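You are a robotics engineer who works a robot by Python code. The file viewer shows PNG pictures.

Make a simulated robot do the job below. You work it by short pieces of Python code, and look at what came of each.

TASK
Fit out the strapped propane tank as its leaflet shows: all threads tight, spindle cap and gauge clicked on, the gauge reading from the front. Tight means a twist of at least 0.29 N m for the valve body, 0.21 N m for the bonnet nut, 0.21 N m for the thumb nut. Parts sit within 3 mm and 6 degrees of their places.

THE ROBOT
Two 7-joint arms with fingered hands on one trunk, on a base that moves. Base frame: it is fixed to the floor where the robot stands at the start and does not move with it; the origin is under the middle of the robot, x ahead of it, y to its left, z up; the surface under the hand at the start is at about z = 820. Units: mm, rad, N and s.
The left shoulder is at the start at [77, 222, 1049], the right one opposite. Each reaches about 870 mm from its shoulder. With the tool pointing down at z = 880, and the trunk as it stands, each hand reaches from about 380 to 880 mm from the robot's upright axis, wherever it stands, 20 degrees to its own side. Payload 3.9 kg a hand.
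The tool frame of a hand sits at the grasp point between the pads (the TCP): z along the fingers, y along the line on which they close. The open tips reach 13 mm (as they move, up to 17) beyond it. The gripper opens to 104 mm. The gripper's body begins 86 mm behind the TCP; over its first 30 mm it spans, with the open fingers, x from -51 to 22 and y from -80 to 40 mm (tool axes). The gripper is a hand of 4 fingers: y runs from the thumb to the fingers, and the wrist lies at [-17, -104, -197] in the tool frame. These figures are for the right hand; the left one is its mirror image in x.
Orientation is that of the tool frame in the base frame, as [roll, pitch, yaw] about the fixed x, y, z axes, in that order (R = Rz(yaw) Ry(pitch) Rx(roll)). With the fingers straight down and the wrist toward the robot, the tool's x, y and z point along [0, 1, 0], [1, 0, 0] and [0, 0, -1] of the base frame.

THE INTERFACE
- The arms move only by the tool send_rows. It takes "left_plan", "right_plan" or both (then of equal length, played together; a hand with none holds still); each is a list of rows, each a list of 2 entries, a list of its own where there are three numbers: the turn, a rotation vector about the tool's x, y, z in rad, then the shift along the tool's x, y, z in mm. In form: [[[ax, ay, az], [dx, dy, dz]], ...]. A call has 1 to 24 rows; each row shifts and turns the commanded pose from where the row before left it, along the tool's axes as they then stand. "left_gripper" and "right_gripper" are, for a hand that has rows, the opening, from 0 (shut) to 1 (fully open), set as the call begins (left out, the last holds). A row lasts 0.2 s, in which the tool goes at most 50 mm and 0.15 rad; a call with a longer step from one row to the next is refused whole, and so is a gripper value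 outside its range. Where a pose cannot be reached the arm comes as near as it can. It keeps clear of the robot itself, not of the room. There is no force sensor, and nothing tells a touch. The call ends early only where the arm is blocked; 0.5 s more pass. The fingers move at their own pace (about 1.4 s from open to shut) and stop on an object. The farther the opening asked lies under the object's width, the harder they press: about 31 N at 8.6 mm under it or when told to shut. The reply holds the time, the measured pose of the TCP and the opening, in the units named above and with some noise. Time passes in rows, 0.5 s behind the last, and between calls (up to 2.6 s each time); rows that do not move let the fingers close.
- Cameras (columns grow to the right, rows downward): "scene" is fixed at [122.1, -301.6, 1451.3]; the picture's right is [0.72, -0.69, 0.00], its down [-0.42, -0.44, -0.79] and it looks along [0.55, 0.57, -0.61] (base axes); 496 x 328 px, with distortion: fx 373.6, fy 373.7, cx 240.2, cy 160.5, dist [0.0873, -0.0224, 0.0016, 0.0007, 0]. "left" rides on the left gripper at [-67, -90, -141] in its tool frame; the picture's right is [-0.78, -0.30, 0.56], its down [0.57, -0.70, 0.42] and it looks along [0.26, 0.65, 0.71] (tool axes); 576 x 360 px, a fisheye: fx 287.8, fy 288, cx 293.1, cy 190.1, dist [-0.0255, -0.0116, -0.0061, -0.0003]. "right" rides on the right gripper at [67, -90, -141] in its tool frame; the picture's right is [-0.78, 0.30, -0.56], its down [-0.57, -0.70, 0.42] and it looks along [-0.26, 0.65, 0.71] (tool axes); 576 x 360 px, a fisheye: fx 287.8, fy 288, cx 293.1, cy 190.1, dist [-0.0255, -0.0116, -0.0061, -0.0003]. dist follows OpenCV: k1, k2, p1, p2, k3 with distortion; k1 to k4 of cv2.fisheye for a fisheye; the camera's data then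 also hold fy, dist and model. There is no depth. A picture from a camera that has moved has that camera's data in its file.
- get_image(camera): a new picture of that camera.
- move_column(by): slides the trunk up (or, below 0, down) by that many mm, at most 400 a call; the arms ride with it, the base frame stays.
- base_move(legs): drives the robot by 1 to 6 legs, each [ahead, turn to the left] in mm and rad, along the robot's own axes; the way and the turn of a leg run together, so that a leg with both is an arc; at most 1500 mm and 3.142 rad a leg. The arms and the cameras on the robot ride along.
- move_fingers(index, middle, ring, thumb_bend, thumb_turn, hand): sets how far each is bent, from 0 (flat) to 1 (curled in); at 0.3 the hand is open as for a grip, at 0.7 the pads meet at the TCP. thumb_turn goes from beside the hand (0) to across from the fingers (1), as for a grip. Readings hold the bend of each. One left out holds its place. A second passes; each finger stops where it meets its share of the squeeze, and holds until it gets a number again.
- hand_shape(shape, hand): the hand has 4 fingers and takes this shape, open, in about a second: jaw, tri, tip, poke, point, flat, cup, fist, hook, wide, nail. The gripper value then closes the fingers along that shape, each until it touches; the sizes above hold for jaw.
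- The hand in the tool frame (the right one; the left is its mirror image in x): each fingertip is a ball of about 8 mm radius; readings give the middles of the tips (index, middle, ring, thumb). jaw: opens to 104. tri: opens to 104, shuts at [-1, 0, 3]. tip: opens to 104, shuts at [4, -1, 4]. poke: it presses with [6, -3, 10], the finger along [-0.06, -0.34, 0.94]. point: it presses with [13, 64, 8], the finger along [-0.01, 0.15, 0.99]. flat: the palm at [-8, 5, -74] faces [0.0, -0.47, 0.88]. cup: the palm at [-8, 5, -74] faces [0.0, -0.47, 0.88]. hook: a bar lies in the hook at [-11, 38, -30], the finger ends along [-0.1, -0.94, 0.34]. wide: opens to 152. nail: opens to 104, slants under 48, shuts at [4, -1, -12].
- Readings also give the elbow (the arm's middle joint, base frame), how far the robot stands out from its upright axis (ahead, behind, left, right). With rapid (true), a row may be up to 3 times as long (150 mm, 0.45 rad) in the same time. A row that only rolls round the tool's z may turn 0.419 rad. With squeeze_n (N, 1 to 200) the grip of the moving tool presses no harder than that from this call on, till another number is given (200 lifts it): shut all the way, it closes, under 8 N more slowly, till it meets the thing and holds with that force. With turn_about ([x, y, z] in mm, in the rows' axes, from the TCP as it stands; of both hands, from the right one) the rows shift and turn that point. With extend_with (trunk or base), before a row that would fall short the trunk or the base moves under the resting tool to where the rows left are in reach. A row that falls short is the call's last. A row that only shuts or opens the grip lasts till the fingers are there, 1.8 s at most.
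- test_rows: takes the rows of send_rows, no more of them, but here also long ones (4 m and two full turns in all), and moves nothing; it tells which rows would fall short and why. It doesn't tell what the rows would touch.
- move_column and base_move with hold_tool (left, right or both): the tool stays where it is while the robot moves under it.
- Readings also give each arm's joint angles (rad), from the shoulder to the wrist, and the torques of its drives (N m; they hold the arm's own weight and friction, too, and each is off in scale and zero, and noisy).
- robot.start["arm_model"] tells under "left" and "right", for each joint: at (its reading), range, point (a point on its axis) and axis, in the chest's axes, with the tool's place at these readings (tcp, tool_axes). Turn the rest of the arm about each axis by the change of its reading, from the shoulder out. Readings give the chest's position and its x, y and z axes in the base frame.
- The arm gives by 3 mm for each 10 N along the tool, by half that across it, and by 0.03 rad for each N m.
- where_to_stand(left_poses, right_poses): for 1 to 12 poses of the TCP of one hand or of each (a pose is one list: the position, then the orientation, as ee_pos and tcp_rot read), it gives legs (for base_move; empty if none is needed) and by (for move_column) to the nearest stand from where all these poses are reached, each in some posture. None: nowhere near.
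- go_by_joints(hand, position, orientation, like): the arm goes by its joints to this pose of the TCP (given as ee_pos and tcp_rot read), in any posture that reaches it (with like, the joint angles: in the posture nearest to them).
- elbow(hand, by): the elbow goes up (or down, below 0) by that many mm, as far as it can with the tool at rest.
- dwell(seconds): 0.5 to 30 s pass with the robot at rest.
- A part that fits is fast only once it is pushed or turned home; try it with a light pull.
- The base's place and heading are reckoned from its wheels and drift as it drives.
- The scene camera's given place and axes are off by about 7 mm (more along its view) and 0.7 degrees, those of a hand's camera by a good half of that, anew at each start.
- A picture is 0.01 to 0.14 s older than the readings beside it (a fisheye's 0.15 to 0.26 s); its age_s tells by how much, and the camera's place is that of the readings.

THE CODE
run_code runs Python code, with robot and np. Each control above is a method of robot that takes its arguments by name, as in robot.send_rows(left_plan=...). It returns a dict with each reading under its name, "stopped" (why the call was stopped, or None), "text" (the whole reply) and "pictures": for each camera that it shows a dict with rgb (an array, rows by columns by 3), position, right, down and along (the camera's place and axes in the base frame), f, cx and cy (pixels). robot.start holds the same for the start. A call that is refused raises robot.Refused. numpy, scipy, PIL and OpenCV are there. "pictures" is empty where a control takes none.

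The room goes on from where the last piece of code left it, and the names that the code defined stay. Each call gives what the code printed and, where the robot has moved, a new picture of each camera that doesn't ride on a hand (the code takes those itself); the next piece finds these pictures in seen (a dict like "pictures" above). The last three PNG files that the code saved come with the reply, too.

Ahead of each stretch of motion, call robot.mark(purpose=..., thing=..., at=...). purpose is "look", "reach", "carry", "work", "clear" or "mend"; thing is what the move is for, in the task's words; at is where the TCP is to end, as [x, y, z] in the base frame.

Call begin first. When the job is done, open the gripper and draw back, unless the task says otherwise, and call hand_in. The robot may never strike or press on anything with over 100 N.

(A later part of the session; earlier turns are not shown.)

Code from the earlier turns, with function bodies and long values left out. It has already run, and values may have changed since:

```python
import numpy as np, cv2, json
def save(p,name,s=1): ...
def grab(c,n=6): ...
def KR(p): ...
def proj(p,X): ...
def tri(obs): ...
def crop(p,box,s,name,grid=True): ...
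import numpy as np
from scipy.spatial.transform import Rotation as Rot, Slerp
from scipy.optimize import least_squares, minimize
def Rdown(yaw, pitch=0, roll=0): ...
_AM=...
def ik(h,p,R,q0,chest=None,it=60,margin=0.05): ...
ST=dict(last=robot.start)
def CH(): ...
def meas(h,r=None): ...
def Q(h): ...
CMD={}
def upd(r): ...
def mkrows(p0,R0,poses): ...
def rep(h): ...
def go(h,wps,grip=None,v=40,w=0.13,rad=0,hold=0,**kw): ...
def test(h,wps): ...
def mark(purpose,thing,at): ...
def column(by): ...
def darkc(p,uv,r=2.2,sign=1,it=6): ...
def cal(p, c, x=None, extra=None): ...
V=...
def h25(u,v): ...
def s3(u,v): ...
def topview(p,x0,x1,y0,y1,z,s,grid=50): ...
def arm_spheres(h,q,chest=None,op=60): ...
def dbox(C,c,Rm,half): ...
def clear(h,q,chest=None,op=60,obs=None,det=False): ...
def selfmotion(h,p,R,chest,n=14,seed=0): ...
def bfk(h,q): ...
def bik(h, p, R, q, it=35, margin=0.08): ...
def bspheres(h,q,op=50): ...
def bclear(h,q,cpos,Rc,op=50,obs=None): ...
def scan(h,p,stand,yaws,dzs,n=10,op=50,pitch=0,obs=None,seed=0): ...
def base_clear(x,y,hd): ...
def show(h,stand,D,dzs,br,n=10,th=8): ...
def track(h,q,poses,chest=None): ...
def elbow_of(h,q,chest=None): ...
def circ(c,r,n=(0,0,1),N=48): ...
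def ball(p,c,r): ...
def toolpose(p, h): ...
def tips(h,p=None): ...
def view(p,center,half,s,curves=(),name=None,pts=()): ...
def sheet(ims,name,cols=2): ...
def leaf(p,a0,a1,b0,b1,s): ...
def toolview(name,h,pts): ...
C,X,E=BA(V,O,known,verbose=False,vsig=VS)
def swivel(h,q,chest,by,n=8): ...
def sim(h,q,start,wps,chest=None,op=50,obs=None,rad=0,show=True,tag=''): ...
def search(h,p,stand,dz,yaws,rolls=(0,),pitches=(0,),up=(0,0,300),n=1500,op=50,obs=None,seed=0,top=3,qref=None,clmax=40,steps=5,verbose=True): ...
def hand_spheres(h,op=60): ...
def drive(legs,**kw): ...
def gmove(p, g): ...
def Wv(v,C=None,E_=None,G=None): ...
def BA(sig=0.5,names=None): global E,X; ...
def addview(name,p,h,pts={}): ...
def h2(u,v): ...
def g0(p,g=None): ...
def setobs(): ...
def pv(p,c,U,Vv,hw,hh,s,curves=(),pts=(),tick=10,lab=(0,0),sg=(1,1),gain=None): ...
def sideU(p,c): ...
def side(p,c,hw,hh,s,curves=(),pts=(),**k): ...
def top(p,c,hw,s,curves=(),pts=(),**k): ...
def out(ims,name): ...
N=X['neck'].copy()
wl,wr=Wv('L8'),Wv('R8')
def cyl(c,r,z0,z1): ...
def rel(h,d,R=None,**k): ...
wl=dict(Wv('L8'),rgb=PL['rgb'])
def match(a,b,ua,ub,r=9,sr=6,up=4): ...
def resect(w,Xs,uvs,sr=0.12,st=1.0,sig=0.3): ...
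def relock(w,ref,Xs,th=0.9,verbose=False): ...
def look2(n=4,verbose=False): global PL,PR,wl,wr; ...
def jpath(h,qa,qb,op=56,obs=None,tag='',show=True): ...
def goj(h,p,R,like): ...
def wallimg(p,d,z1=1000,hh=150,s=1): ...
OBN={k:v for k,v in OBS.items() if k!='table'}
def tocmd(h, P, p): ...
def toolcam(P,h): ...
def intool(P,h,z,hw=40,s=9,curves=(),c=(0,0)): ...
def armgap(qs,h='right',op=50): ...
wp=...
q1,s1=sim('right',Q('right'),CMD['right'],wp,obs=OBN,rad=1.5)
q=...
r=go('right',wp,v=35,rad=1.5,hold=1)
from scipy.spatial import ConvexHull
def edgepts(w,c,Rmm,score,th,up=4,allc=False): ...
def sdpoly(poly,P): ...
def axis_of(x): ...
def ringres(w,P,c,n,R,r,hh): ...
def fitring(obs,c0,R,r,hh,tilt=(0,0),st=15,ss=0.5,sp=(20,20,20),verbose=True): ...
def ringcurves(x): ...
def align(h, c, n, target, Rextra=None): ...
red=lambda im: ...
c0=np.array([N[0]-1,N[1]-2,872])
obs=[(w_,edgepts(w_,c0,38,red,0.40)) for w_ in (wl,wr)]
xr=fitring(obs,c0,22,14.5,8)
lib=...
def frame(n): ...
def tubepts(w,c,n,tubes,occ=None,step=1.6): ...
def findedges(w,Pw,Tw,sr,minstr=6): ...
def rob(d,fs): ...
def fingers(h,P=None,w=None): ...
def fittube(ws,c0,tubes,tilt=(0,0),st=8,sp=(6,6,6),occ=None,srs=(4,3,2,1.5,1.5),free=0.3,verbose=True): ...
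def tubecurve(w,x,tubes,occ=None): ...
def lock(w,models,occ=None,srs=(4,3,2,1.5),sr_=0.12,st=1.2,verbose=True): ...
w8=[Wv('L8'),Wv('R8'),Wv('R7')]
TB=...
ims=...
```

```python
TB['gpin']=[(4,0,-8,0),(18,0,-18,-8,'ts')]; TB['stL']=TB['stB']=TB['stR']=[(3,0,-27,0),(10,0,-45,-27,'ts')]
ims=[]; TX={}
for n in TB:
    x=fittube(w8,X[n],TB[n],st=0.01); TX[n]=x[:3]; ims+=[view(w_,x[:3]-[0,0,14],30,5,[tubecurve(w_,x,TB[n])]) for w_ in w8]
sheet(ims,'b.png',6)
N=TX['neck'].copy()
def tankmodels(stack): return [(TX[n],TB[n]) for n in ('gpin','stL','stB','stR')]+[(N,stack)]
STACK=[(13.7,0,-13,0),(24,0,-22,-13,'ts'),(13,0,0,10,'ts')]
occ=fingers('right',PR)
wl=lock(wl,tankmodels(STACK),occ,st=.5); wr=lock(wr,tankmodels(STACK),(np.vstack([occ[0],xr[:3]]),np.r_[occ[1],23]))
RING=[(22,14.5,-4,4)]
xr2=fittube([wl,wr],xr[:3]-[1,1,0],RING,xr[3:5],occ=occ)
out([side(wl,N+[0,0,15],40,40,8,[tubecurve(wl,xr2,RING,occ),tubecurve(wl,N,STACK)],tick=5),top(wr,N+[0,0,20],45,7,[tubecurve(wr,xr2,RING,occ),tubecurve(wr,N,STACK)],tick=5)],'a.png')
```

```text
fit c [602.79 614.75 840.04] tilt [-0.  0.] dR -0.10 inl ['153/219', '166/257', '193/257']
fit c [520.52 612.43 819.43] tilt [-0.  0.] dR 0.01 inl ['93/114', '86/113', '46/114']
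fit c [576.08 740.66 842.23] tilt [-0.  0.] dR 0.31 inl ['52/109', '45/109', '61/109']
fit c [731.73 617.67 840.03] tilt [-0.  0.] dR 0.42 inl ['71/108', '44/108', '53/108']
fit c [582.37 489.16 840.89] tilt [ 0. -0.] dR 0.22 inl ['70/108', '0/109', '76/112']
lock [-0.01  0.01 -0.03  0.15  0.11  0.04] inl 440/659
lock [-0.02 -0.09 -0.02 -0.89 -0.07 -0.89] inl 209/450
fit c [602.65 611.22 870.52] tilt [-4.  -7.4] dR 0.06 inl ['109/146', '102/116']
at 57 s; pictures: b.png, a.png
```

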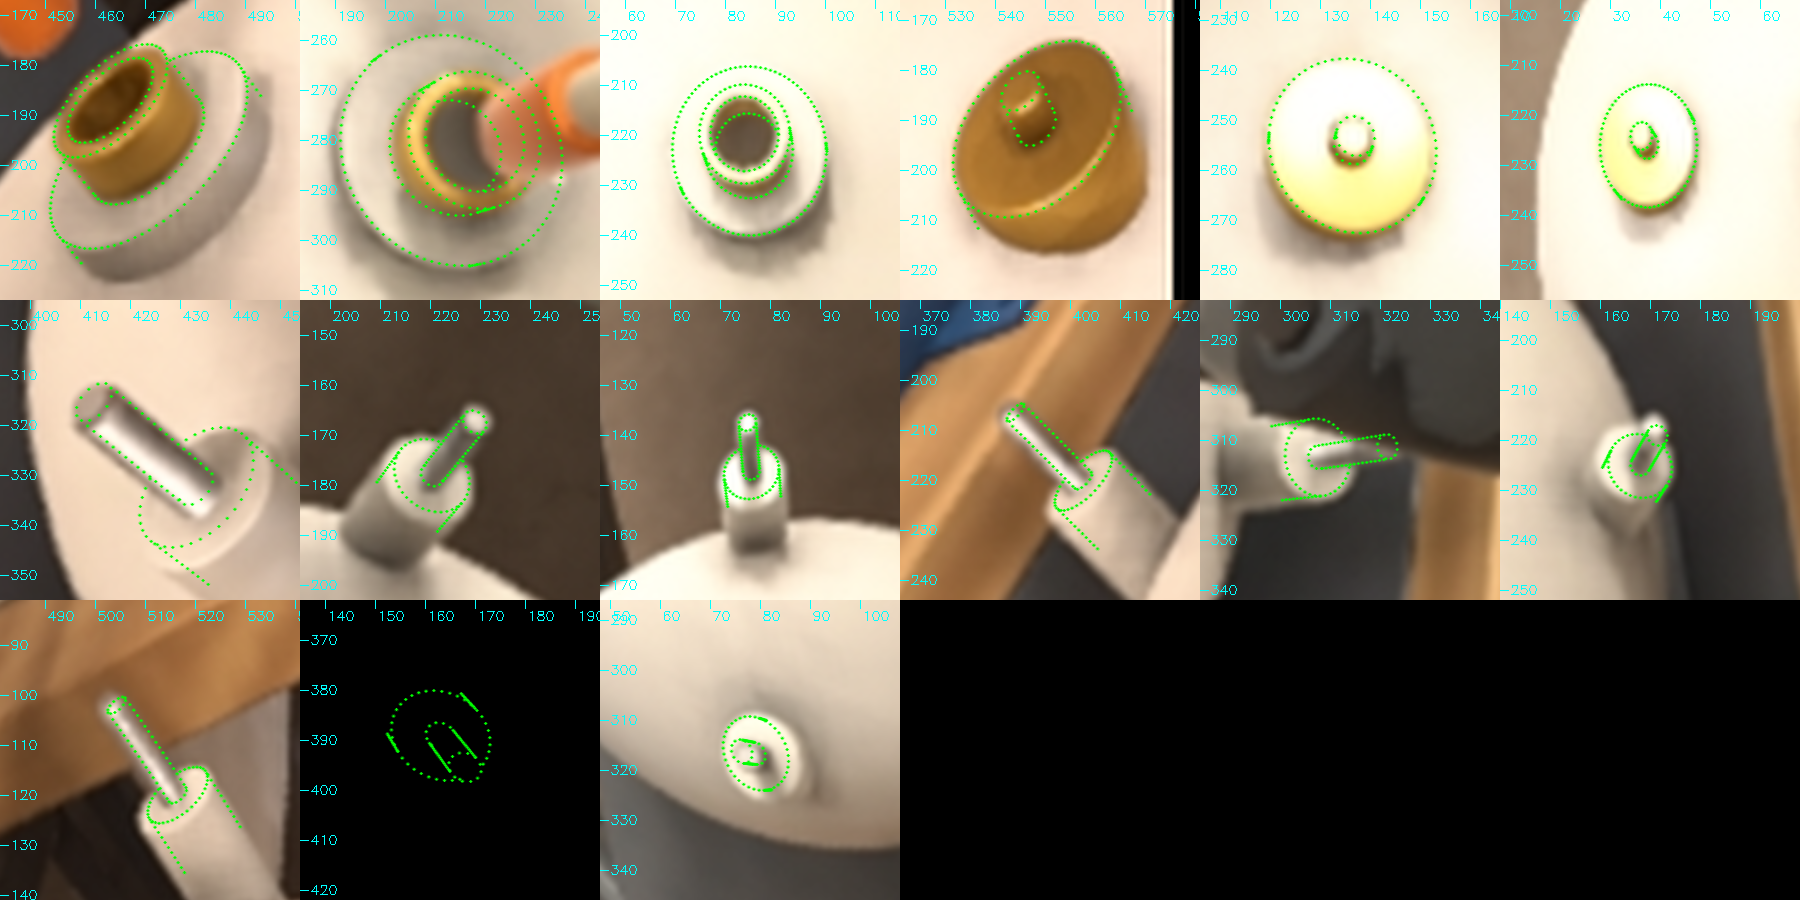

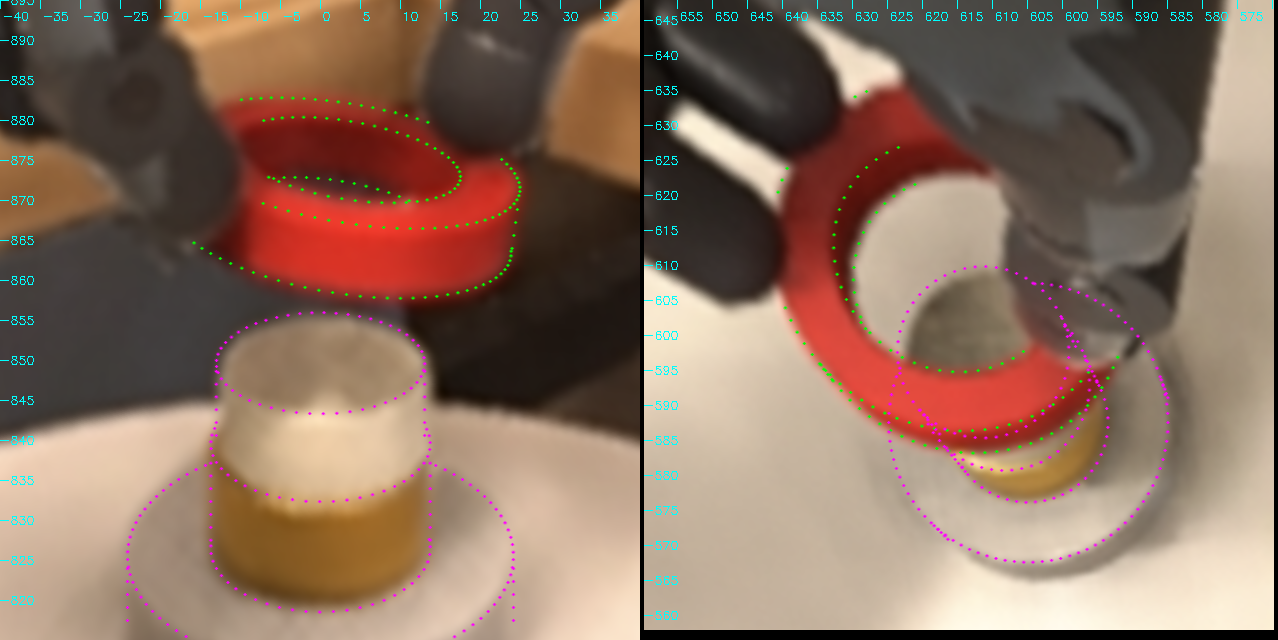

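```python
def look(stack,held=None,n=4,verbose=True):
    global wl,wr,occ
    look2(n); occ=fingers('right',PR); o2=occ if held is None else (np.vstack([occ[0]]+[a for a,b in held]),np.r_[occ[1],[b for a,b in held]])
    wl=lock(wl,tankmodels(stack),o2,st=.5,verbose=verbose); wr=lock(wr,tankmodels(stack),o2,verbose=verbose)
def show2(c,curves,name='a.png',hw=40):
    out([side(wl,np.array(c,float),hw,hw,320/hw,[tubecurve(wl,x,t,occ) for x,t in curves],tick=5),top(wr,np.array(c,float),hw,320/hw,[tubecurve(wr,x,t,occ) for x,t in curves],tick=5)],name)
p,R=align('right',xr2[:3],axis_of(xr2[3:5]),[N[0]-.3,N[1],858.5])
r=go('right',[(p,R)],v=5,w=0.06,hold=1)
look(STACK,[([N[0],N[1],858.5],22)])
xr2=fittube([wl,wr],[N[0],N[1],858.5],RING,occ=occ)
show2(N+[0,0,12],[(xr2,RING),(N,STACK)])
```

```text
right t 58.3 pos [602.9 620.1 872.9] err [-0.5 -0.5 -0.4] rot err [ 0.1  0.1 -0. ] w 27.5 q [ 1.43  0.31 -1.78  1.14 -1.88  0.64 -2.31]
lock [-0.01  0.03 -0.    0.23  0.09  0.26] inl 363/588
lock [-0.02 -0.07 -0.01 -0.9  -0.14 -0.18] inl 173/404
fit c [602.72 615.14 858.94] tilt [-0.5  0.6] dR 0.08 inl ['123/156', '100/116']
at 58 s; pictures: scene, a.png
```

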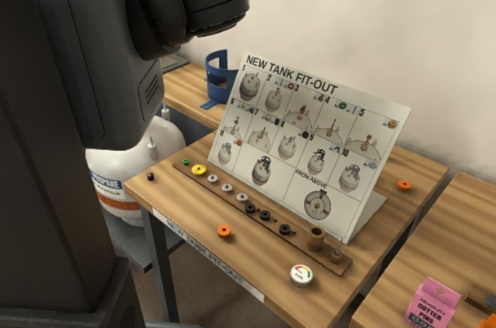

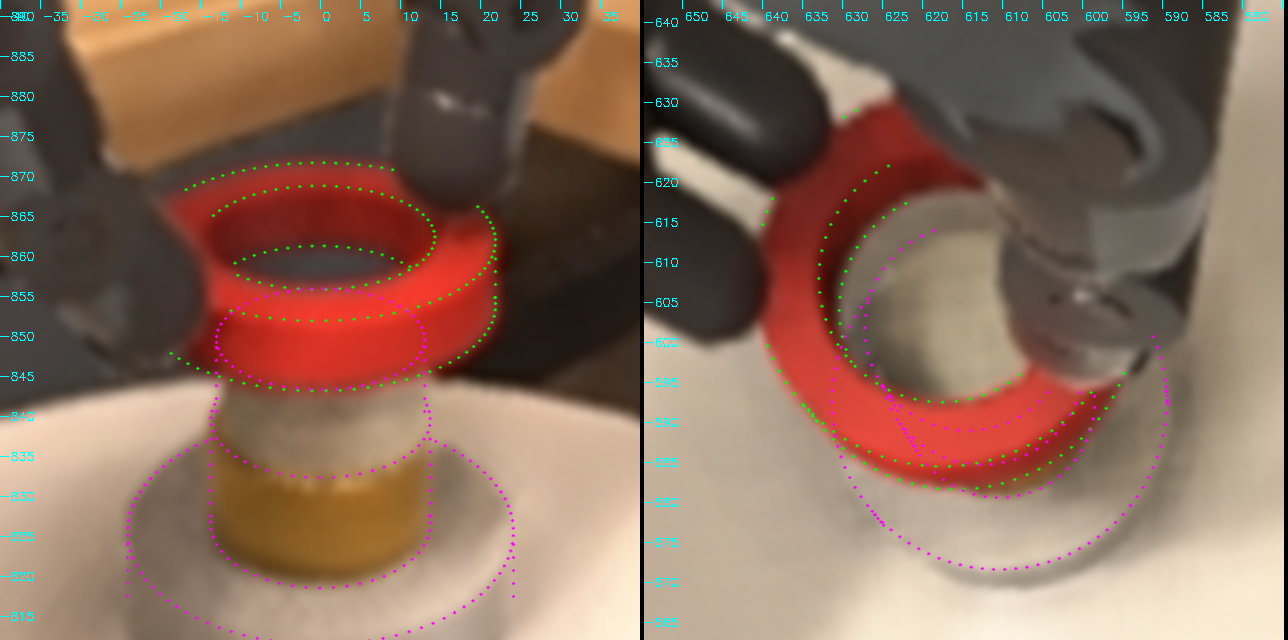

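```python
r=rel('right',[N[0]-xr2[0]-.1,N[1]-xr2[1],-14.5],v=5,hold=1)
mark('clear','gasket',CMD['right'][0]+[0,0,50])
r=rel('right',[0,0,0],grip=0.55,squeeze_n=20)
r=go('right',[(CMD['right'][0]+[0,0,55],Rdown(60))],v=20,hold=1)
STACK=[(13.7,0,-5,0,'ts'),(22,14.5,-13,-5),(24,0,-22,-13,'ts'),(13,0,0,10,'ts')]
look(STACK)
x=fittube([wl,wr],N-[0,0,9],RING,occ=(np.array([N+[0,0,3]]),np.array([14.])))
show2(N,[(N,STACK)])
```

```text
right t 59.4 pos [604.2 620.8 859.3] err [0.8 0.6 0.5] rot err [ 0.2  0.2 -0. ] w 27.5 q [ 1.4   0.28 -1.79  1.1  -1.89  0.62 -2.32]
right t 60.9 pos [604.  620.8 859.6] err [0.6 0.6 0.8] rot err [ 0.3  0.1 -0. ] w 56.0 q [ 1.4   0.28 -1.79  1.1  -1.89  0.62 -2.32]
right t 62.2 pos [603.  620.7 913.9] err [-0.4  0.5  0.1] rot err [-0.   0.1  0.1] w 56.3 q [ 1.55  0.35 -1.8   1.37 -2.21  0.77 -1.76]
lock [ 0.02  0.03  0.04 -0.03 -0.06  0.03] inl 528/761
lock [-0.02 -0.13 -0.15 -0.01 -0.13 -0.65] inl 326/661
fit c [602.83 615.09 831.34] tilt [-0.1 -0.4] dR -0.01 inl ['138/156', '135/169']
at 62 s; pictures: scene, a.png
```

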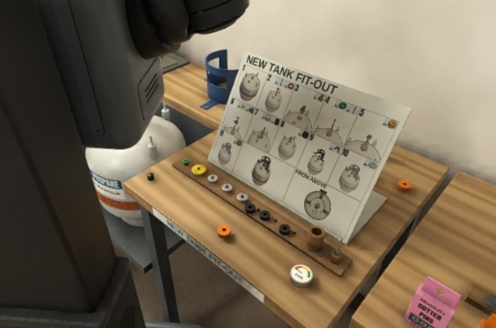

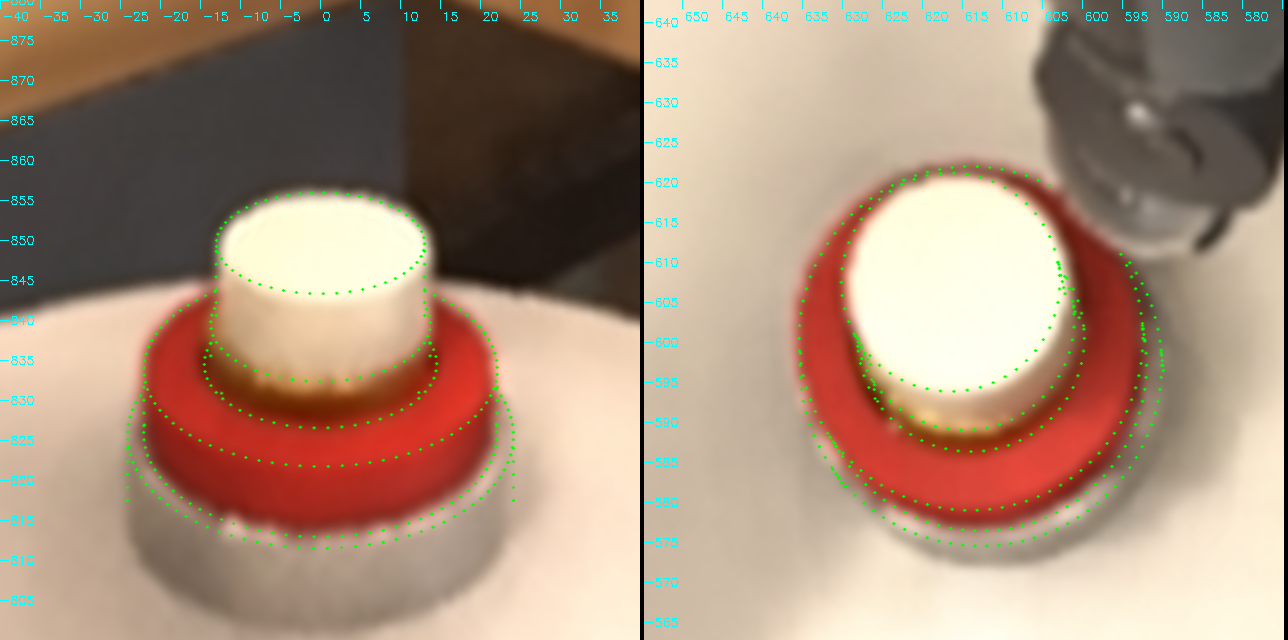

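```python
Vt=X['valve'].copy(); print(Vt)
vs_=[Wv('R2'),Wv('R9'),Wv('R1'),Wv('L8')]
VAL=[(9.5,3.5,-12,0),(13,0,-44,-12),(20,0,-64,-44)]
sheet([view(w_,Vt-[0,0,32],hh,600/2/hh,[tubecurve(w_,Vt,VAL)]) for w_,hh in zip(vs_,(20,30,20,20))],'a.png')
sheet([view(w_,Vt-[0,0,32],hh,600/2/hh) for w_,hh in zip(vs_[:2],(20,30))],'b.png')
out([leaf(Wv('R3'),175,260,25,130,6),leaf(Wv('R0'),175,260,25,130,6)],'c.png')
```

```text
[974.00606158   6.20650446 884.04647486]
at 62 s; pictures: a.png, b.png, c.png
```

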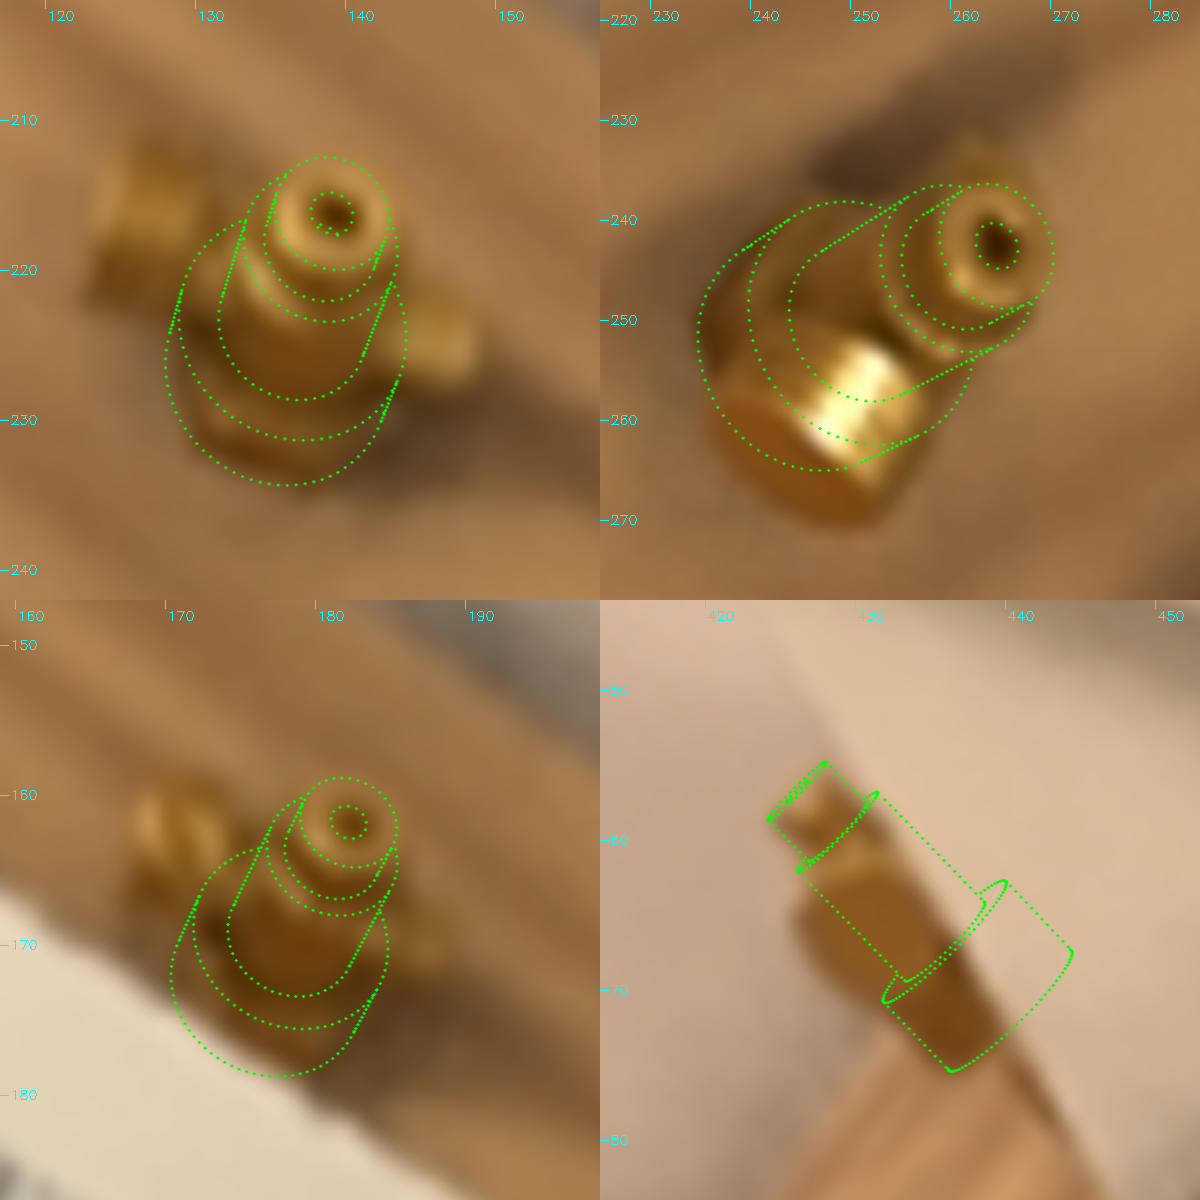

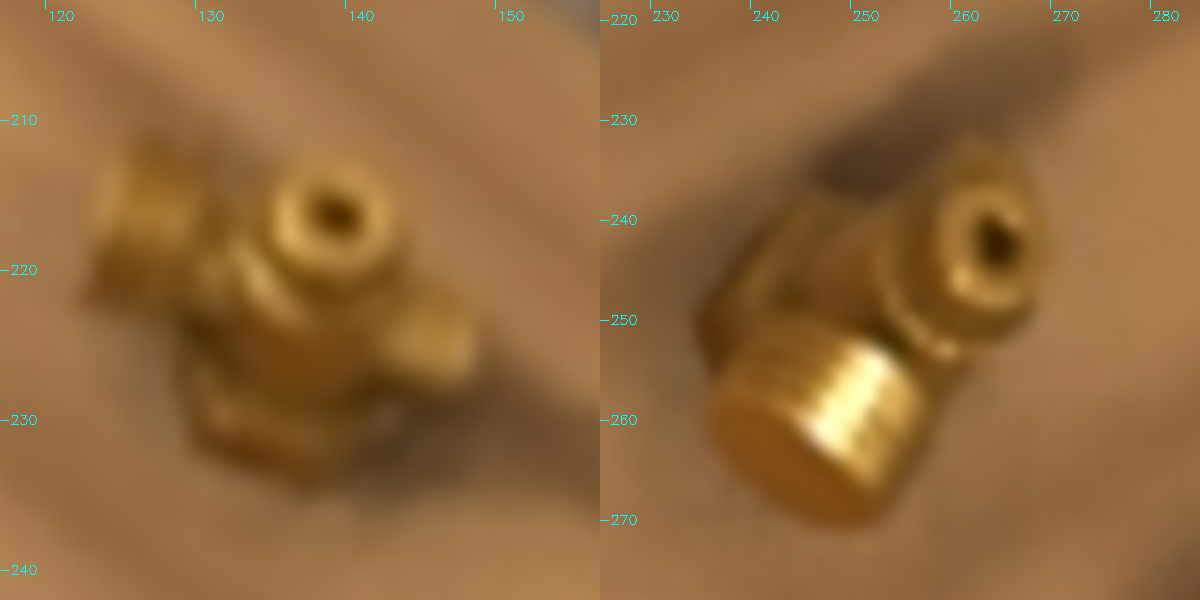

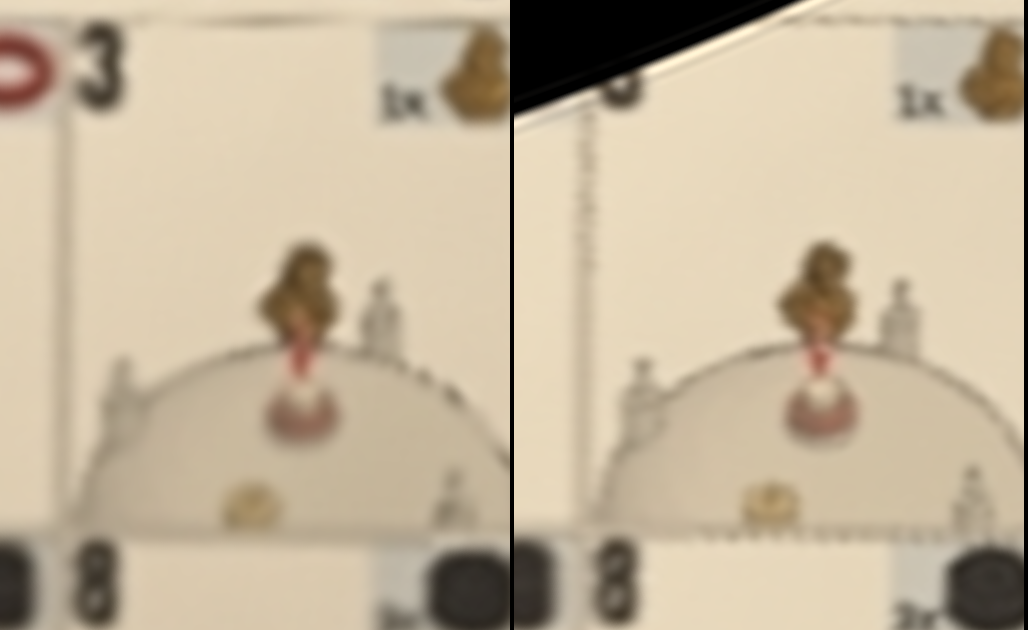

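```python
o,res_=tri([(Wv('R9'),(243.3,264.5)),(Wv('R2'),(123,217.5)),(Wv('L8'),(430,66.3))]); print(o-Vt,res_,np.degrees(np.arctan2(o[1]-Vt[1],o[0]-Vt[0])))
o2,res_=tri([(Wv('R2'),(148.7,225.2)),(Wv('R1'),(189.3,171))]); print(o2-Vt,res_)
print(Q('right'))
pv_=np.array([Vt[0],Vt[1],Vt[2]-13])
for yw in (5,15,25):
    wp=[([640,600,1000],Rdown(50)),([830,420,1130],Rdown(30)),([950,120,1140],Rdown(yw)),([Vt[0],Vt[1]+10,1080],Rdown(yw))]
    q1,s1=sim('right',Q('right'),CMD['right'],wp,obs=OBN,rad=1.5,tag='up%d'%yw)
    sim('right',q1,s1,[(pv_,Rdown(yw))],obs=OBN,tag='down')
    search('right',pv_,None,0,[yw],up=(0,0,220),top=2,qref=q1,obs=OBN,n=300)
```

```text
[-12.67801828  35.29910992 -27.12000826] [[0.1, 0.6], [0.4, -1.6], [1.0, -0.3]] 109.7562438840391
[ 15.33986135 -28.44559438 -40.21659854] [[0.2, 0.3], [-0.2, -0.2]]
[ 1.55   0.351 -1.798  1.372 -2.208  0.771 -1.759]
up5 err 0.000 lim 0.39(j7) clear 49 at 22/22 {'wall': (49, 25)} q [ 1.7   2.15 -2.08  1.69 -1.67  0.66 -2.61] elb [ 592. -167. 1396.] dq 0.11
down err 0.001 lim 0.23(j3) clear 12 at 6/7 {'leaf': (13, 18), 'gusset': (67, 41), 'wall': (49, 26)} q [ 1.24  1.62 -2.16  1.41 -2.25  0.18 -1.69] elb [ 699.  -82. 1358.] dq 0.29
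   [5 0 0] cl 14 lim 0.34 q6 0.19 dq 0.30 er 0.000 low [ 1.14  1.64 -2.04  1.41 -2.19  0.19 -1.78] up [ 1.63  2.17 -2.    1.68 -1.62  0.67 -2.66]
   [5 0 0] cl 14 lim 0.34 q6 0.20 dq 0.28 er 0.000 low [ 1.08  1.65 -1.98  1.41 -2.16  0.2  -1.83] up [ 1.51  2.16 -1.91  1.69 -1.59  0.64 -2.66]
up15 err 0.001 lim 0.03(j7) clear 48 at 22/22 {'wall': (48, 26)} q [ 1.76  2.17 -2.17  1.64 -1.46  0.59 -2.97] elb [ 588. -170. 1390.] dq 0.14
down err 0.007 lim 0.03(j3) clear 12 at 7/7 {'leaf': (12, 15), 'gusset': (63, 41), 'wall': (49, 26)} q [ 0.18  1.64 -1.02  1.33 -1.37  0.14 -2.97] elb [ 655. -139. 1308.] dq 1.35
   [15  0  0] cl -15 lim 0.37 q6 0.06 dq 0.66 er 0.000 low [ 0.41  1.68 -1.42  1.44 -0.47 -0.06  2.51] up [ 1.27  2.19 -1.77  2.03  1.28 -0.52  0.77]
   [15  0  0] cl -15 lim 0.37 q6 0.06 dq 0.66 er 0.000 low [ 0.41  1.68 -1.42  1.44 -0.47 -0.06  2.51] up [ 1.26  2.19 -1.76  2.03  1.28 -0.52  0.77]
up25 err 0.132 lim 0.03(j7) clear 51 at 12/22 {'leaf': (52, 32)} q [ 1.78  2.18 -2.17  1.69 -1.56  0.58 -2.97] elb [ 587. -171. 1389.] dq 0.24
down err 0.275 lim 0.03(j3) clear 8 at 7/7 {'leaf': (9, 15), 'gusset': (50, 41), 'wall': (54, 25)} q [ 0.03  1.61 -0.79  1.36 -1.56  0.17 -2.97] elb [ 647. -146. 1299.] dq 2.51
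   [25  0  0] cl -11 lim 0.29 q6 0.11 dq 0.63 er 0.002 low [-0.1   1.53 -0.7   1.3  -0.86  0.18  2.54] up [ 0.08  2.28 -0.98  1.78  0.09  0.24  2.07]
   [25  0  0] cl -12 lim 0.29 q6 0.11 dq 0.61 er 0.001 low [-0.09  1.54 -0.72  1.3  -0.83  0.18  2.52] up [ 0.08  2.28 -0.98  1.78  0.08  0.24  2.07]
at 62 s; pictures: none, as the robot has not moved
```

```python
pv_=np.array([Vt[0],Vt[1],Vt[2]-15])
for yw in (-10,-15,-20):
    wp=[([640,600,1000],Rdown(45)),([830,420,1130],Rdown(15)),([955,150,1110],Rdown(yw)),([Vt[0]+5,Vt[1]+10,1020],Rdown(yw))]
    q1,s1=sim('right',Q('right'),CMD['right'],wp,obs=OBN,rad=1.5,tag='up%d'%yw)
    sim('right',q1,s1,[(pv_,Rdown(yw))],obs=OBN,tag='down')
```

```text
up-10 err 0.000 lim 0.47(j3) clear 43 at 23/23 {'wall': (43, 22)} q [ 1.58  1.98 -2.09  1.67 -1.95  0.67 -2.02] elb [ 632. -140. 1401.] dq 0.10
down err 0.000 lim 0.36(j3) clear 10 at 4/5 {'leaf': (11, 18), 'gusset': (77, 41), 'wall': (48, 22)} q [ 1.29  1.57 -2.19  1.45 -2.3   0.4  -1.38] elb [ 707.  -70. 1359.] dq 0.19
up-15 err 0.000 lim 0.48(j3) clear 43 at 23/23 {'wall': (43, 22)} q [ 1.59  1.96 -2.08  1.67 -1.99  0.74 -1.9 ] elb [ 636. -137. 1401.] dq 0.10
down err 0.000 lim 0.37(j3) clear 11 at 4/5 {'leaf': (12, 18), 'wall': (48, 22)} q [ 1.3   1.56 -2.19  1.45 -2.27  0.46 -1.33] elb [ 709.  -66. 1358.] dq 0.16
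up-20 err 0.000 lim 0.49(j3) clear 43 at 23/23 {'wall': (43, 22)} q [ 1.59  1.94 -2.08  1.68 -2.01  0.8  -1.79] elb [ 641. -133. 1402.] dq 0.10
down err 0.000 lim 0.37(j3) clear 13 at 4/5 {'leaf': (13, 18), 'wall': (48, 22)} q [ 1.3   1.54 -2.19  1.44 -2.24  0.52 -1.28] elb [ 712.  -62. 1357.] dq 0.14
at 62 s; pictures: none, as the robot has not moved
```

```python
Rv=Rdown(-12,-6)
wp=[([640,600,1000],Rdown(45)),([830,420,1130],Rdown(15)),([950,150,1110],Rv),([Vt[0]+5,Vt[1]+10,1020],Rv),([Vt[0],Vt[1],915],Rv,25)]
sim('right',Q('right'),CMD['right'],wp+[(pv_,Rv)],obs=OBN,rad=1.5)
mark('reach','valve body',pv_)
r=go('right',wp,rad=1.5,hold=1,grip=0.46); print(clear('right',Q('right'),None,50,OBN,True))
P16=grab('right',5); w16=cal(P16,'right'); save(P16,'b.png',2)
out([view(w16,Vt-[0,0,30],55,7,[tubecurve(w16,Vt,VAL)]),top(w16,Vt-[0,0,27],50,7.5)],'a.png')
```

```text
err 0.000 lim 0.35(j3) clear 31 at 28/28 {'leaf': (31, 18), 'wall': (44, 22)} q [ 1.28  1.56 -2.22  1.34 -1.83  0.34 -1.81] elb [ 708.  -69. 1356.] dq 0.10
right t 68.7 pos [973.    5.6 914.3] err [-1.  -0.6 -0.7] rot err [ 0.  -0.1  0. ] w 46.7 q [ 1.34  1.71 -2.15  1.45 -1.81  0.44 -1.93]
{'leaf': (39, 18), 'wall': (44, 22)}
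at 69 s; pictures: scene, b.png, a.png
```

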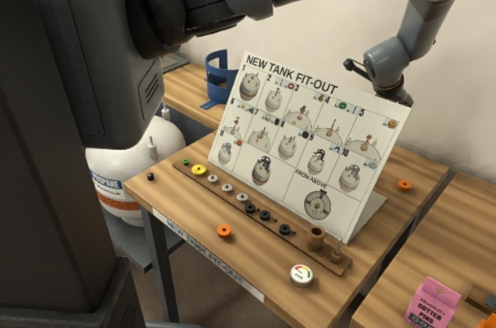

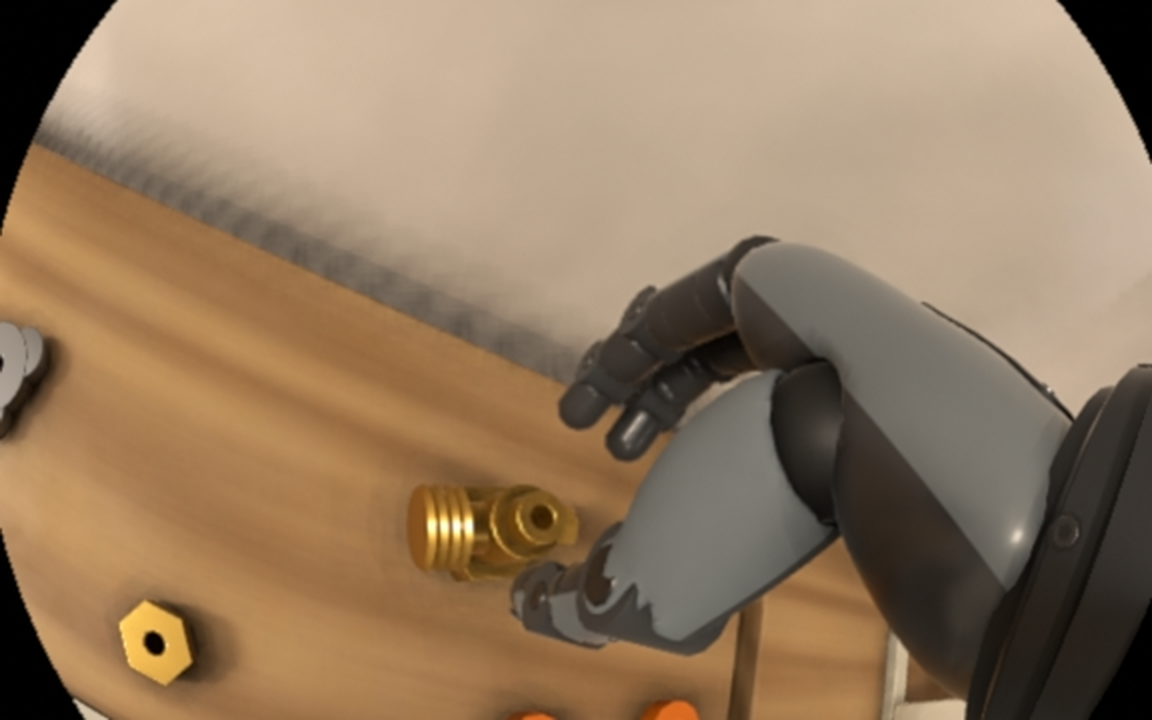

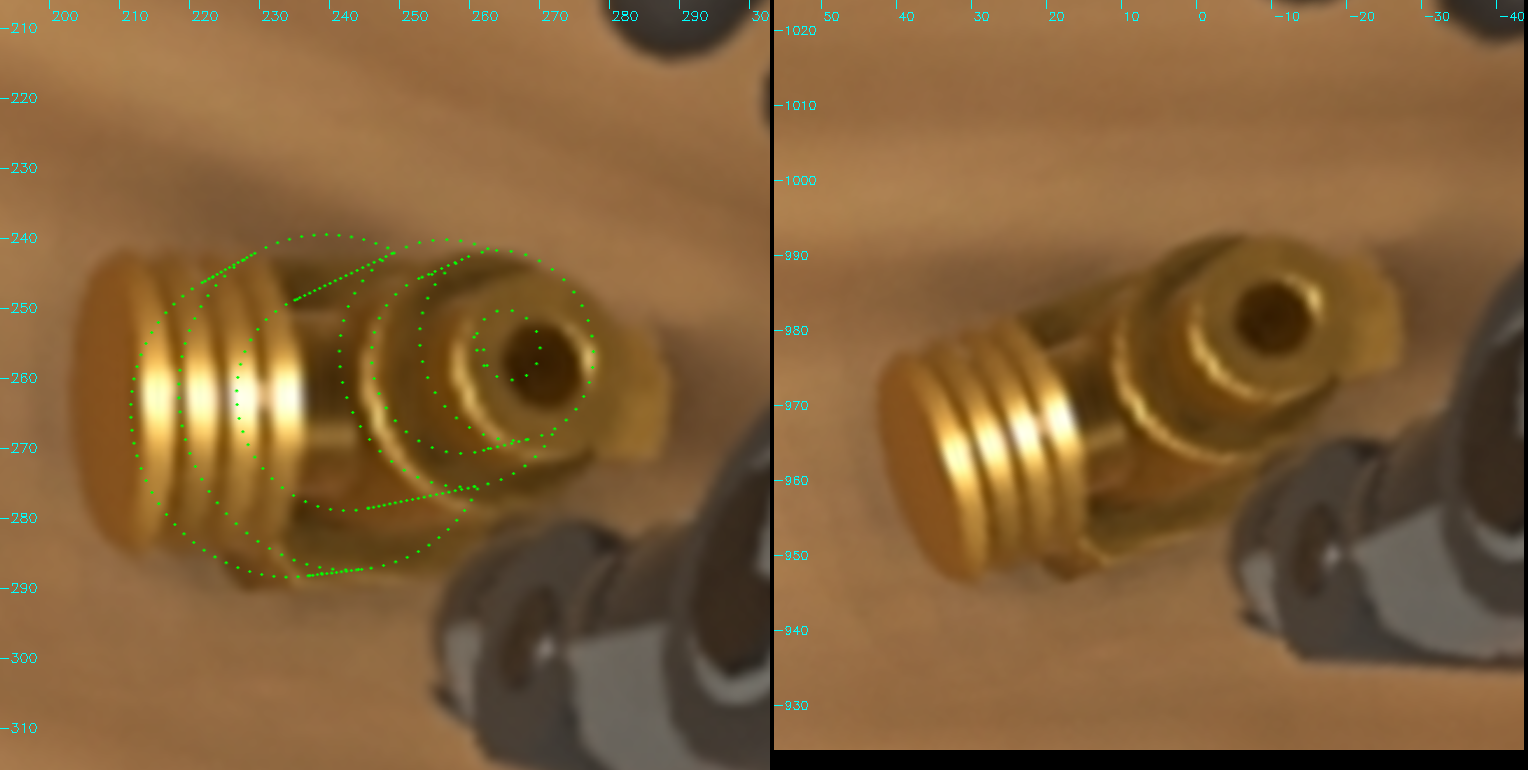

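```python
addview('R16',P16,'right',{'valve':darkc(P16,(270.5,258),7),'bonnet':darkc(P16,h2(154,642),7)})
BA(names=['valve','bonnet','neck']); print(E['R16'].round(2),E['R9'].round(2),E['R2'].round(2))
w16=Wv('R16'); Vt=X['valve'].copy()
VAL=[(8.5,3.8,-12,0),(13,0,-44,-12,'ts')]
x=fittube([w16,Wv('R9')],Vt,VAL,st=0.01)
out([view(w16,Vt-[0,0,30],55,7,[tubecurve(w16,x,VAL),circ([Vt[0],Vt[1],820],20)]),top(w16,Vt-[0,0,27],50,7.5)],'a.png')
```

```text
scene [-0.63  1.18  0.65  5.85  2.36  4.24] [0.18 0.15 0.13 2.29 2.94 1.67]
left [ 0.12  0.25  0.14  0.67 -0.01 -4.39] [0.15 0.11 0.1  0.67 0.75 1.19]
right [-0.31  0.27 -0.14  1.28 -0.52  6.91] [0.12 0.12 0.09 0.6  0.6  1.07]
{0: array([13.37, -9.65, -0.9 ])}
valve [973.1   3.8 884.1] {'R1': [0.7, 0.2], 'R2': [0.0, -0.1], 'R9': [0.4, -0.0], 'R16': [-0.3, -0.1]}
bonnet [882.2 120.1 836.4] {'R2': [0.0, 0.2], 'R9': [0.1, -0.0], 'R16': [-0.1, -0.1]}
neck [602.7 615.  839.6] {'S': [-0.1, 0.0], 'L1': [-0.8, -0.4], 'R7': [0.2, -0.1], 'L7': [0.3, 0.0], 'L8': [0.1, -0.0], 'R8': [-0.2, 0.0]}
[ 0.02 -0.05  0.02 -0.87 -0.42 -0.02] [ 0.    0.09 -0.01  0.71 -0.07  0.18] [ 0.01 -0.01  0.01 -0.31 -0.17  0.1 ]
fit c [974.21   3.86 881.31] tilt [-0. -0.] dR 0.10 inl ['70/159', '86/158']
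at 69 s; pictures: a.png
```

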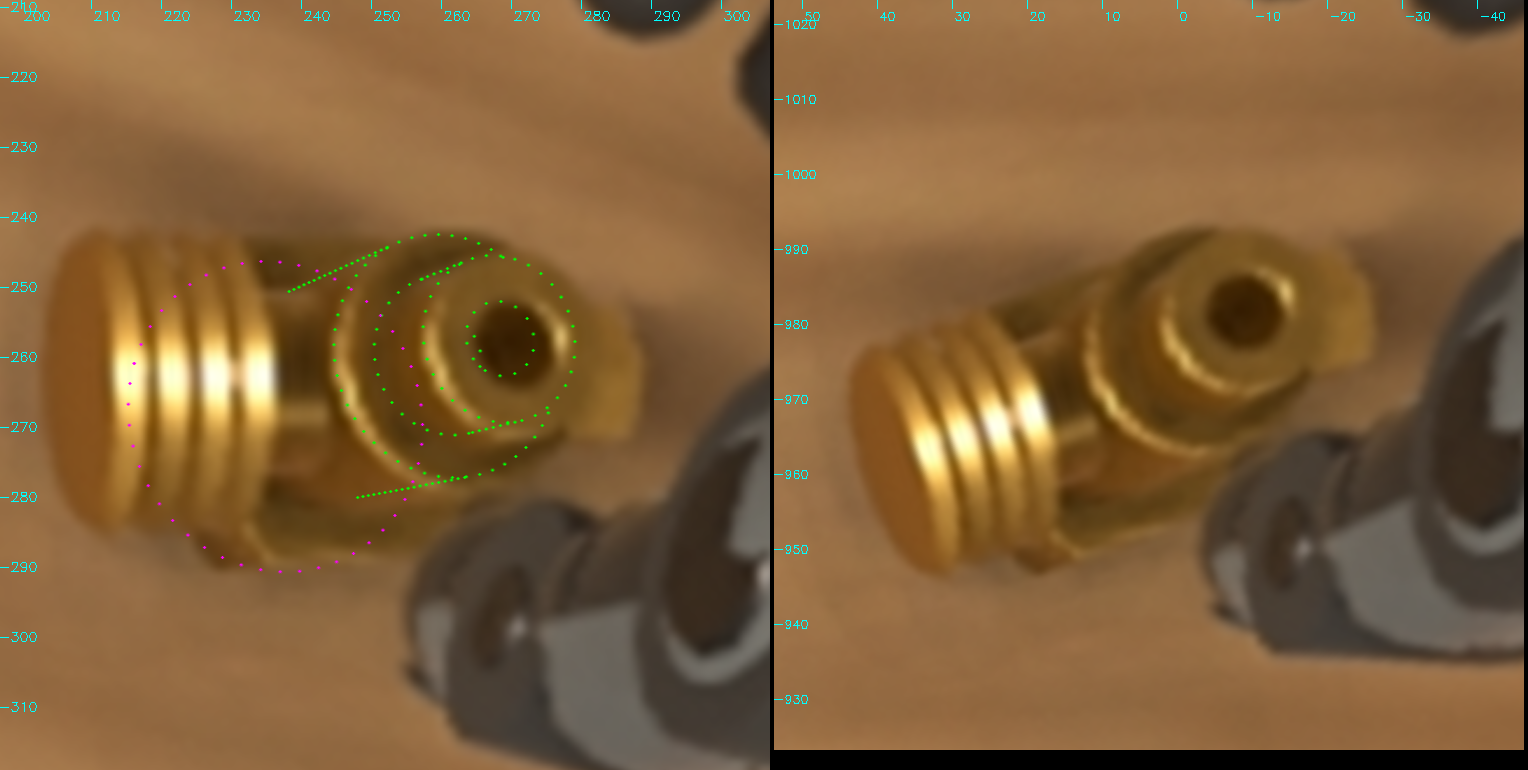

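```python
lib=r'''
def toolfrom(w,h):
    tc=cal(V['TR' if h=='right' else 'TL'][0],h); R=KR(w)[1].T@KR(tc)[1]; return w['position']-R@tc['position'],R
def grasp_at(h,w,pt,Rt,off=(-0.5,0,3.7)):
    t,R=toolfrom(w,h); return np.array(pt,float)+(CMD[h][0]-t)-Rt@np.array(off,float)
def tcen(h):
    t=np.array(ST['last'][h+'_fingertips'])[[0,1,3]]; A=2*(t[1:,:2]-t[0,:2]); b=(t[1:,:2]**2).sum(1)-(t[0,:2]**2).sum(); c=np.linalg.solve(A,b)
    return c.round(1),round(float(np.linalg.norm(t[0,:2]-c)),1),t[:,2]
'''
open('lib19.py','w').write(lib); exec(lib)
pg=grasp_at('right',w16,[973.3,3.7,863],Rv); print(pg,CMD['right'][0]-toolfrom(w16,'right')[0])
r=go('right',[(pg+[0,0,30],Rv,15),(pg,Rv,10)],grip=0.44)
r=rel('right',[0,0,0],grip=0.0,squeeze_n=25); print(r['right_fingertips'],tcen('right'))
P17=grab('right',4); w17=cal(P17,'right')
out([view(w17,Vt-[0,0,20],55,7,[tubecurve(w17,Vt,VAL)])],'a.png')
```

```text
[973.47446075   4.12375914 868.00744653] [-0.30779888  0.01509629  1.32771551]
right t 70.2 pos [974.3   5.3 866.9] err [ 0.8  1.2 -1.1] rot err [ 0.1 -0.   0. ] w 45.4 q [ 1.23  1.58 -2.16  1.35 -1.85  0.36 -1.81]
right t 71.7 pos [974.2   5.  867.1] err [ 0.7  0.9 -0.9] rot err [ 0.  -0.1  0. ] w 21.9 q [ 1.23  1.58 -2.16  1.35 -1.86  0.36 -1.8 ]
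[[7.8, 15.1, 4.1], [-10.8, 20.7, 2.7], [-30.1, -6.6, -56.0], [0.5, -18.3, 2.5]] (array([-6.7,  0.8]), 20.4, array([4.1, 2.7, 2.5]))
at 72 s; pictures: scene, a.png
```

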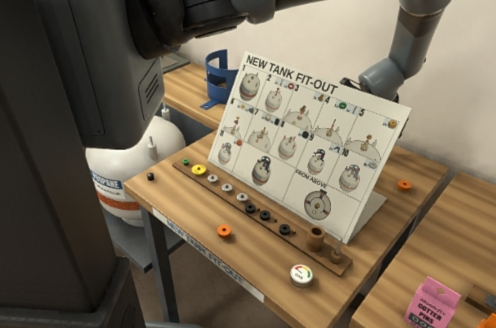

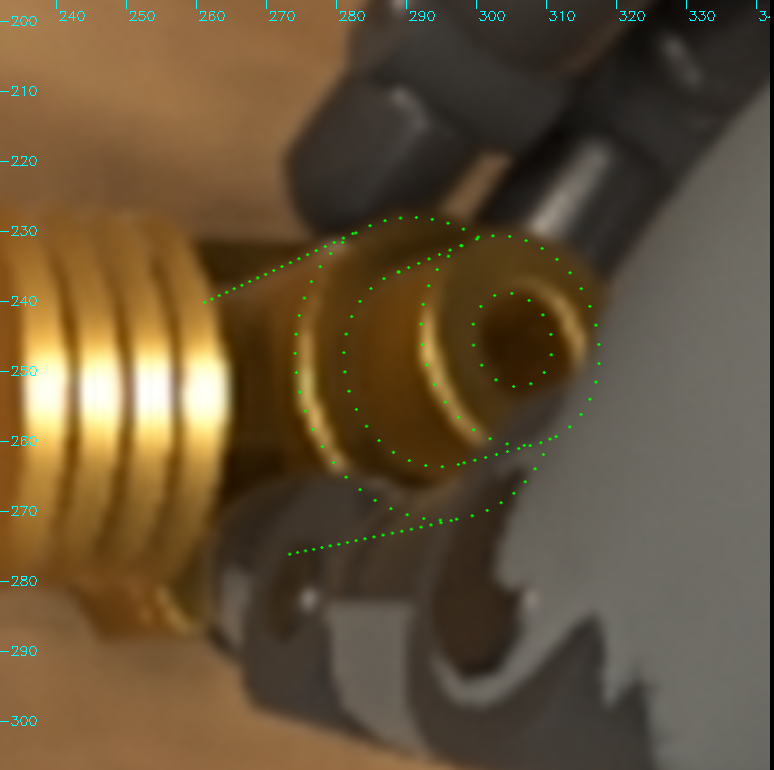

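```python
mark('carry','valve body',[N[0],N[1],890])
r=go('right',[(pg+[0,0,15],Rv,10),([Vt[0]+3,Vt[1]+10,1000],Rv,30)]); print(r['right_fingertips'])
P18=grab('right',4)
out([intool(P17,'right',-17,50,7),intool(P18,'right',-17,50,7)],'a.png')
def stroke_sim(h,q,c,z,y0,y1,pitch=0,step=7.5,op=30,obs=None,verbose=True):
    qs=[];es=[]
    for yw in np.linspace(y0,y1,int(abs(y1-y0)/step)+1):
        q,e=ik(h,np.array([c[0],c[1],z]),Rdown(yw,pitch),q,margin=0.03); qs.append(q);es.append(e)
    qs=np.array(qs); m=_AM[h]; lim=np.minimum(qs-m['rng'][:,0],m['rng'][:,1]-qs).min(1); cl=bclear(h,qs,*CH(),op,obs or OBN); g=armgap(qs,h)
    if verbose:
        for i,yw in enumerate(np.linspace(y0,y1,len(qs))):
            if i%2==0: print(round(yw),'e %.3f lim %.2f cl %d gap %d'%(es[i],lim[i],cl[i],g[i]),qs[i].round(2))
    return qs
qlow=np.array([1.014,0.476,-1.491,1.637,0.517,-0.843,0.984])
qs=stroke_sim('right',qlow,N,885,80,185,-6,verbose=False); qs=stroke_sim('right',qs[-1],N,885,185,-25,-6)
```

```text
right t 73.5 pos [976.6  14.5 999.9] err [ 0.5  0.7 -0.1] rot err [-0.1 -0.1  0. ] w 19.0 q [ 1.44  1.91 -2.01  1.58 -1.76  0.67 -2.11]
[[8.1, 16.9, 3.8], [-11.3, 19.8, 3.8], [-29.6, -5.5, -64.2], [0.7, -16.0, 1.3]]
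185 e 0.001 lim 0.26 cl 61 gap 55 [ 1.31 -0.14 -1.31  0.43  1.87 -1.41 -1.86]
170 e 0.000 lim 0.49 cl 61 gap 50 [ 1.27  0.09 -1.39  0.83  1.92 -1.2  -1.5 ]
155 e 0.000 lim 0.62 cl 61 gap 45 [ 1.26  0.22 -1.45  1.05  1.89 -1.   -1.17]
140 e 0.000 lim 0.72 cl 61 gap 40 [ 1.28  0.32 -1.53  1.22  1.8  -0.8  -0.81]
125 e 0.000 lim 0.78 cl 61 gap 38 [ 1.33  0.38 -1.66  1.37  1.64 -0.61 -0.36]
110 e 0.000 lim 0.76 cl 61 gap 41 [ 1.38  0.41 -1.8   1.47  1.32 -0.48  0.23]
95 e 0.000 lim 0.77 cl 61 gap 46 [ 1.33  0.43 -1.79  1.52  0.95 -0.56  0.75]
80 e 0.000 lim 0.83 cl 61 gap 48 [ 1.25  0.43 -1.73  1.54  0.74 -0.73  1.08]
65 e 0.000 lim 0.80 cl 61 gap 46 [ 1.2   0.39 -1.69  1.54  0.63 -0.91  1.35]
50 e 0.000 lim 0.74 cl 61 gap 50 [ 1.17  0.34 -1.65  1.52  0.59 -1.09  1.57]
35 e 0.000 lim 0.67 cl 61 gap 58 [ 1.14  0.27 -1.61  1.47  0.59 -1.26  1.77]
20 e 0.000 lim 0.59 cl 61 gap 66 [ 1.12  0.19 -1.57  1.4   0.61 -1.42  1.96]
5 e 0.000 lim 0.46 cl 61 gap 50 [ 1.1   0.11 -1.52  1.3   0.64 -1.55  2.13]
-10 e 0.000 lim 0.35 cl 61 gap 27 [ 1.09  0.01 -1.47  1.16  0.69 -1.66  2.29]
-25 e 0.000 lim 0.27 cl 61 gap 10 [ 1.09 -0.09 -1.4   1.    0.73 -1.74  2.45]
at 74 s; pictures: scene, a.png
```

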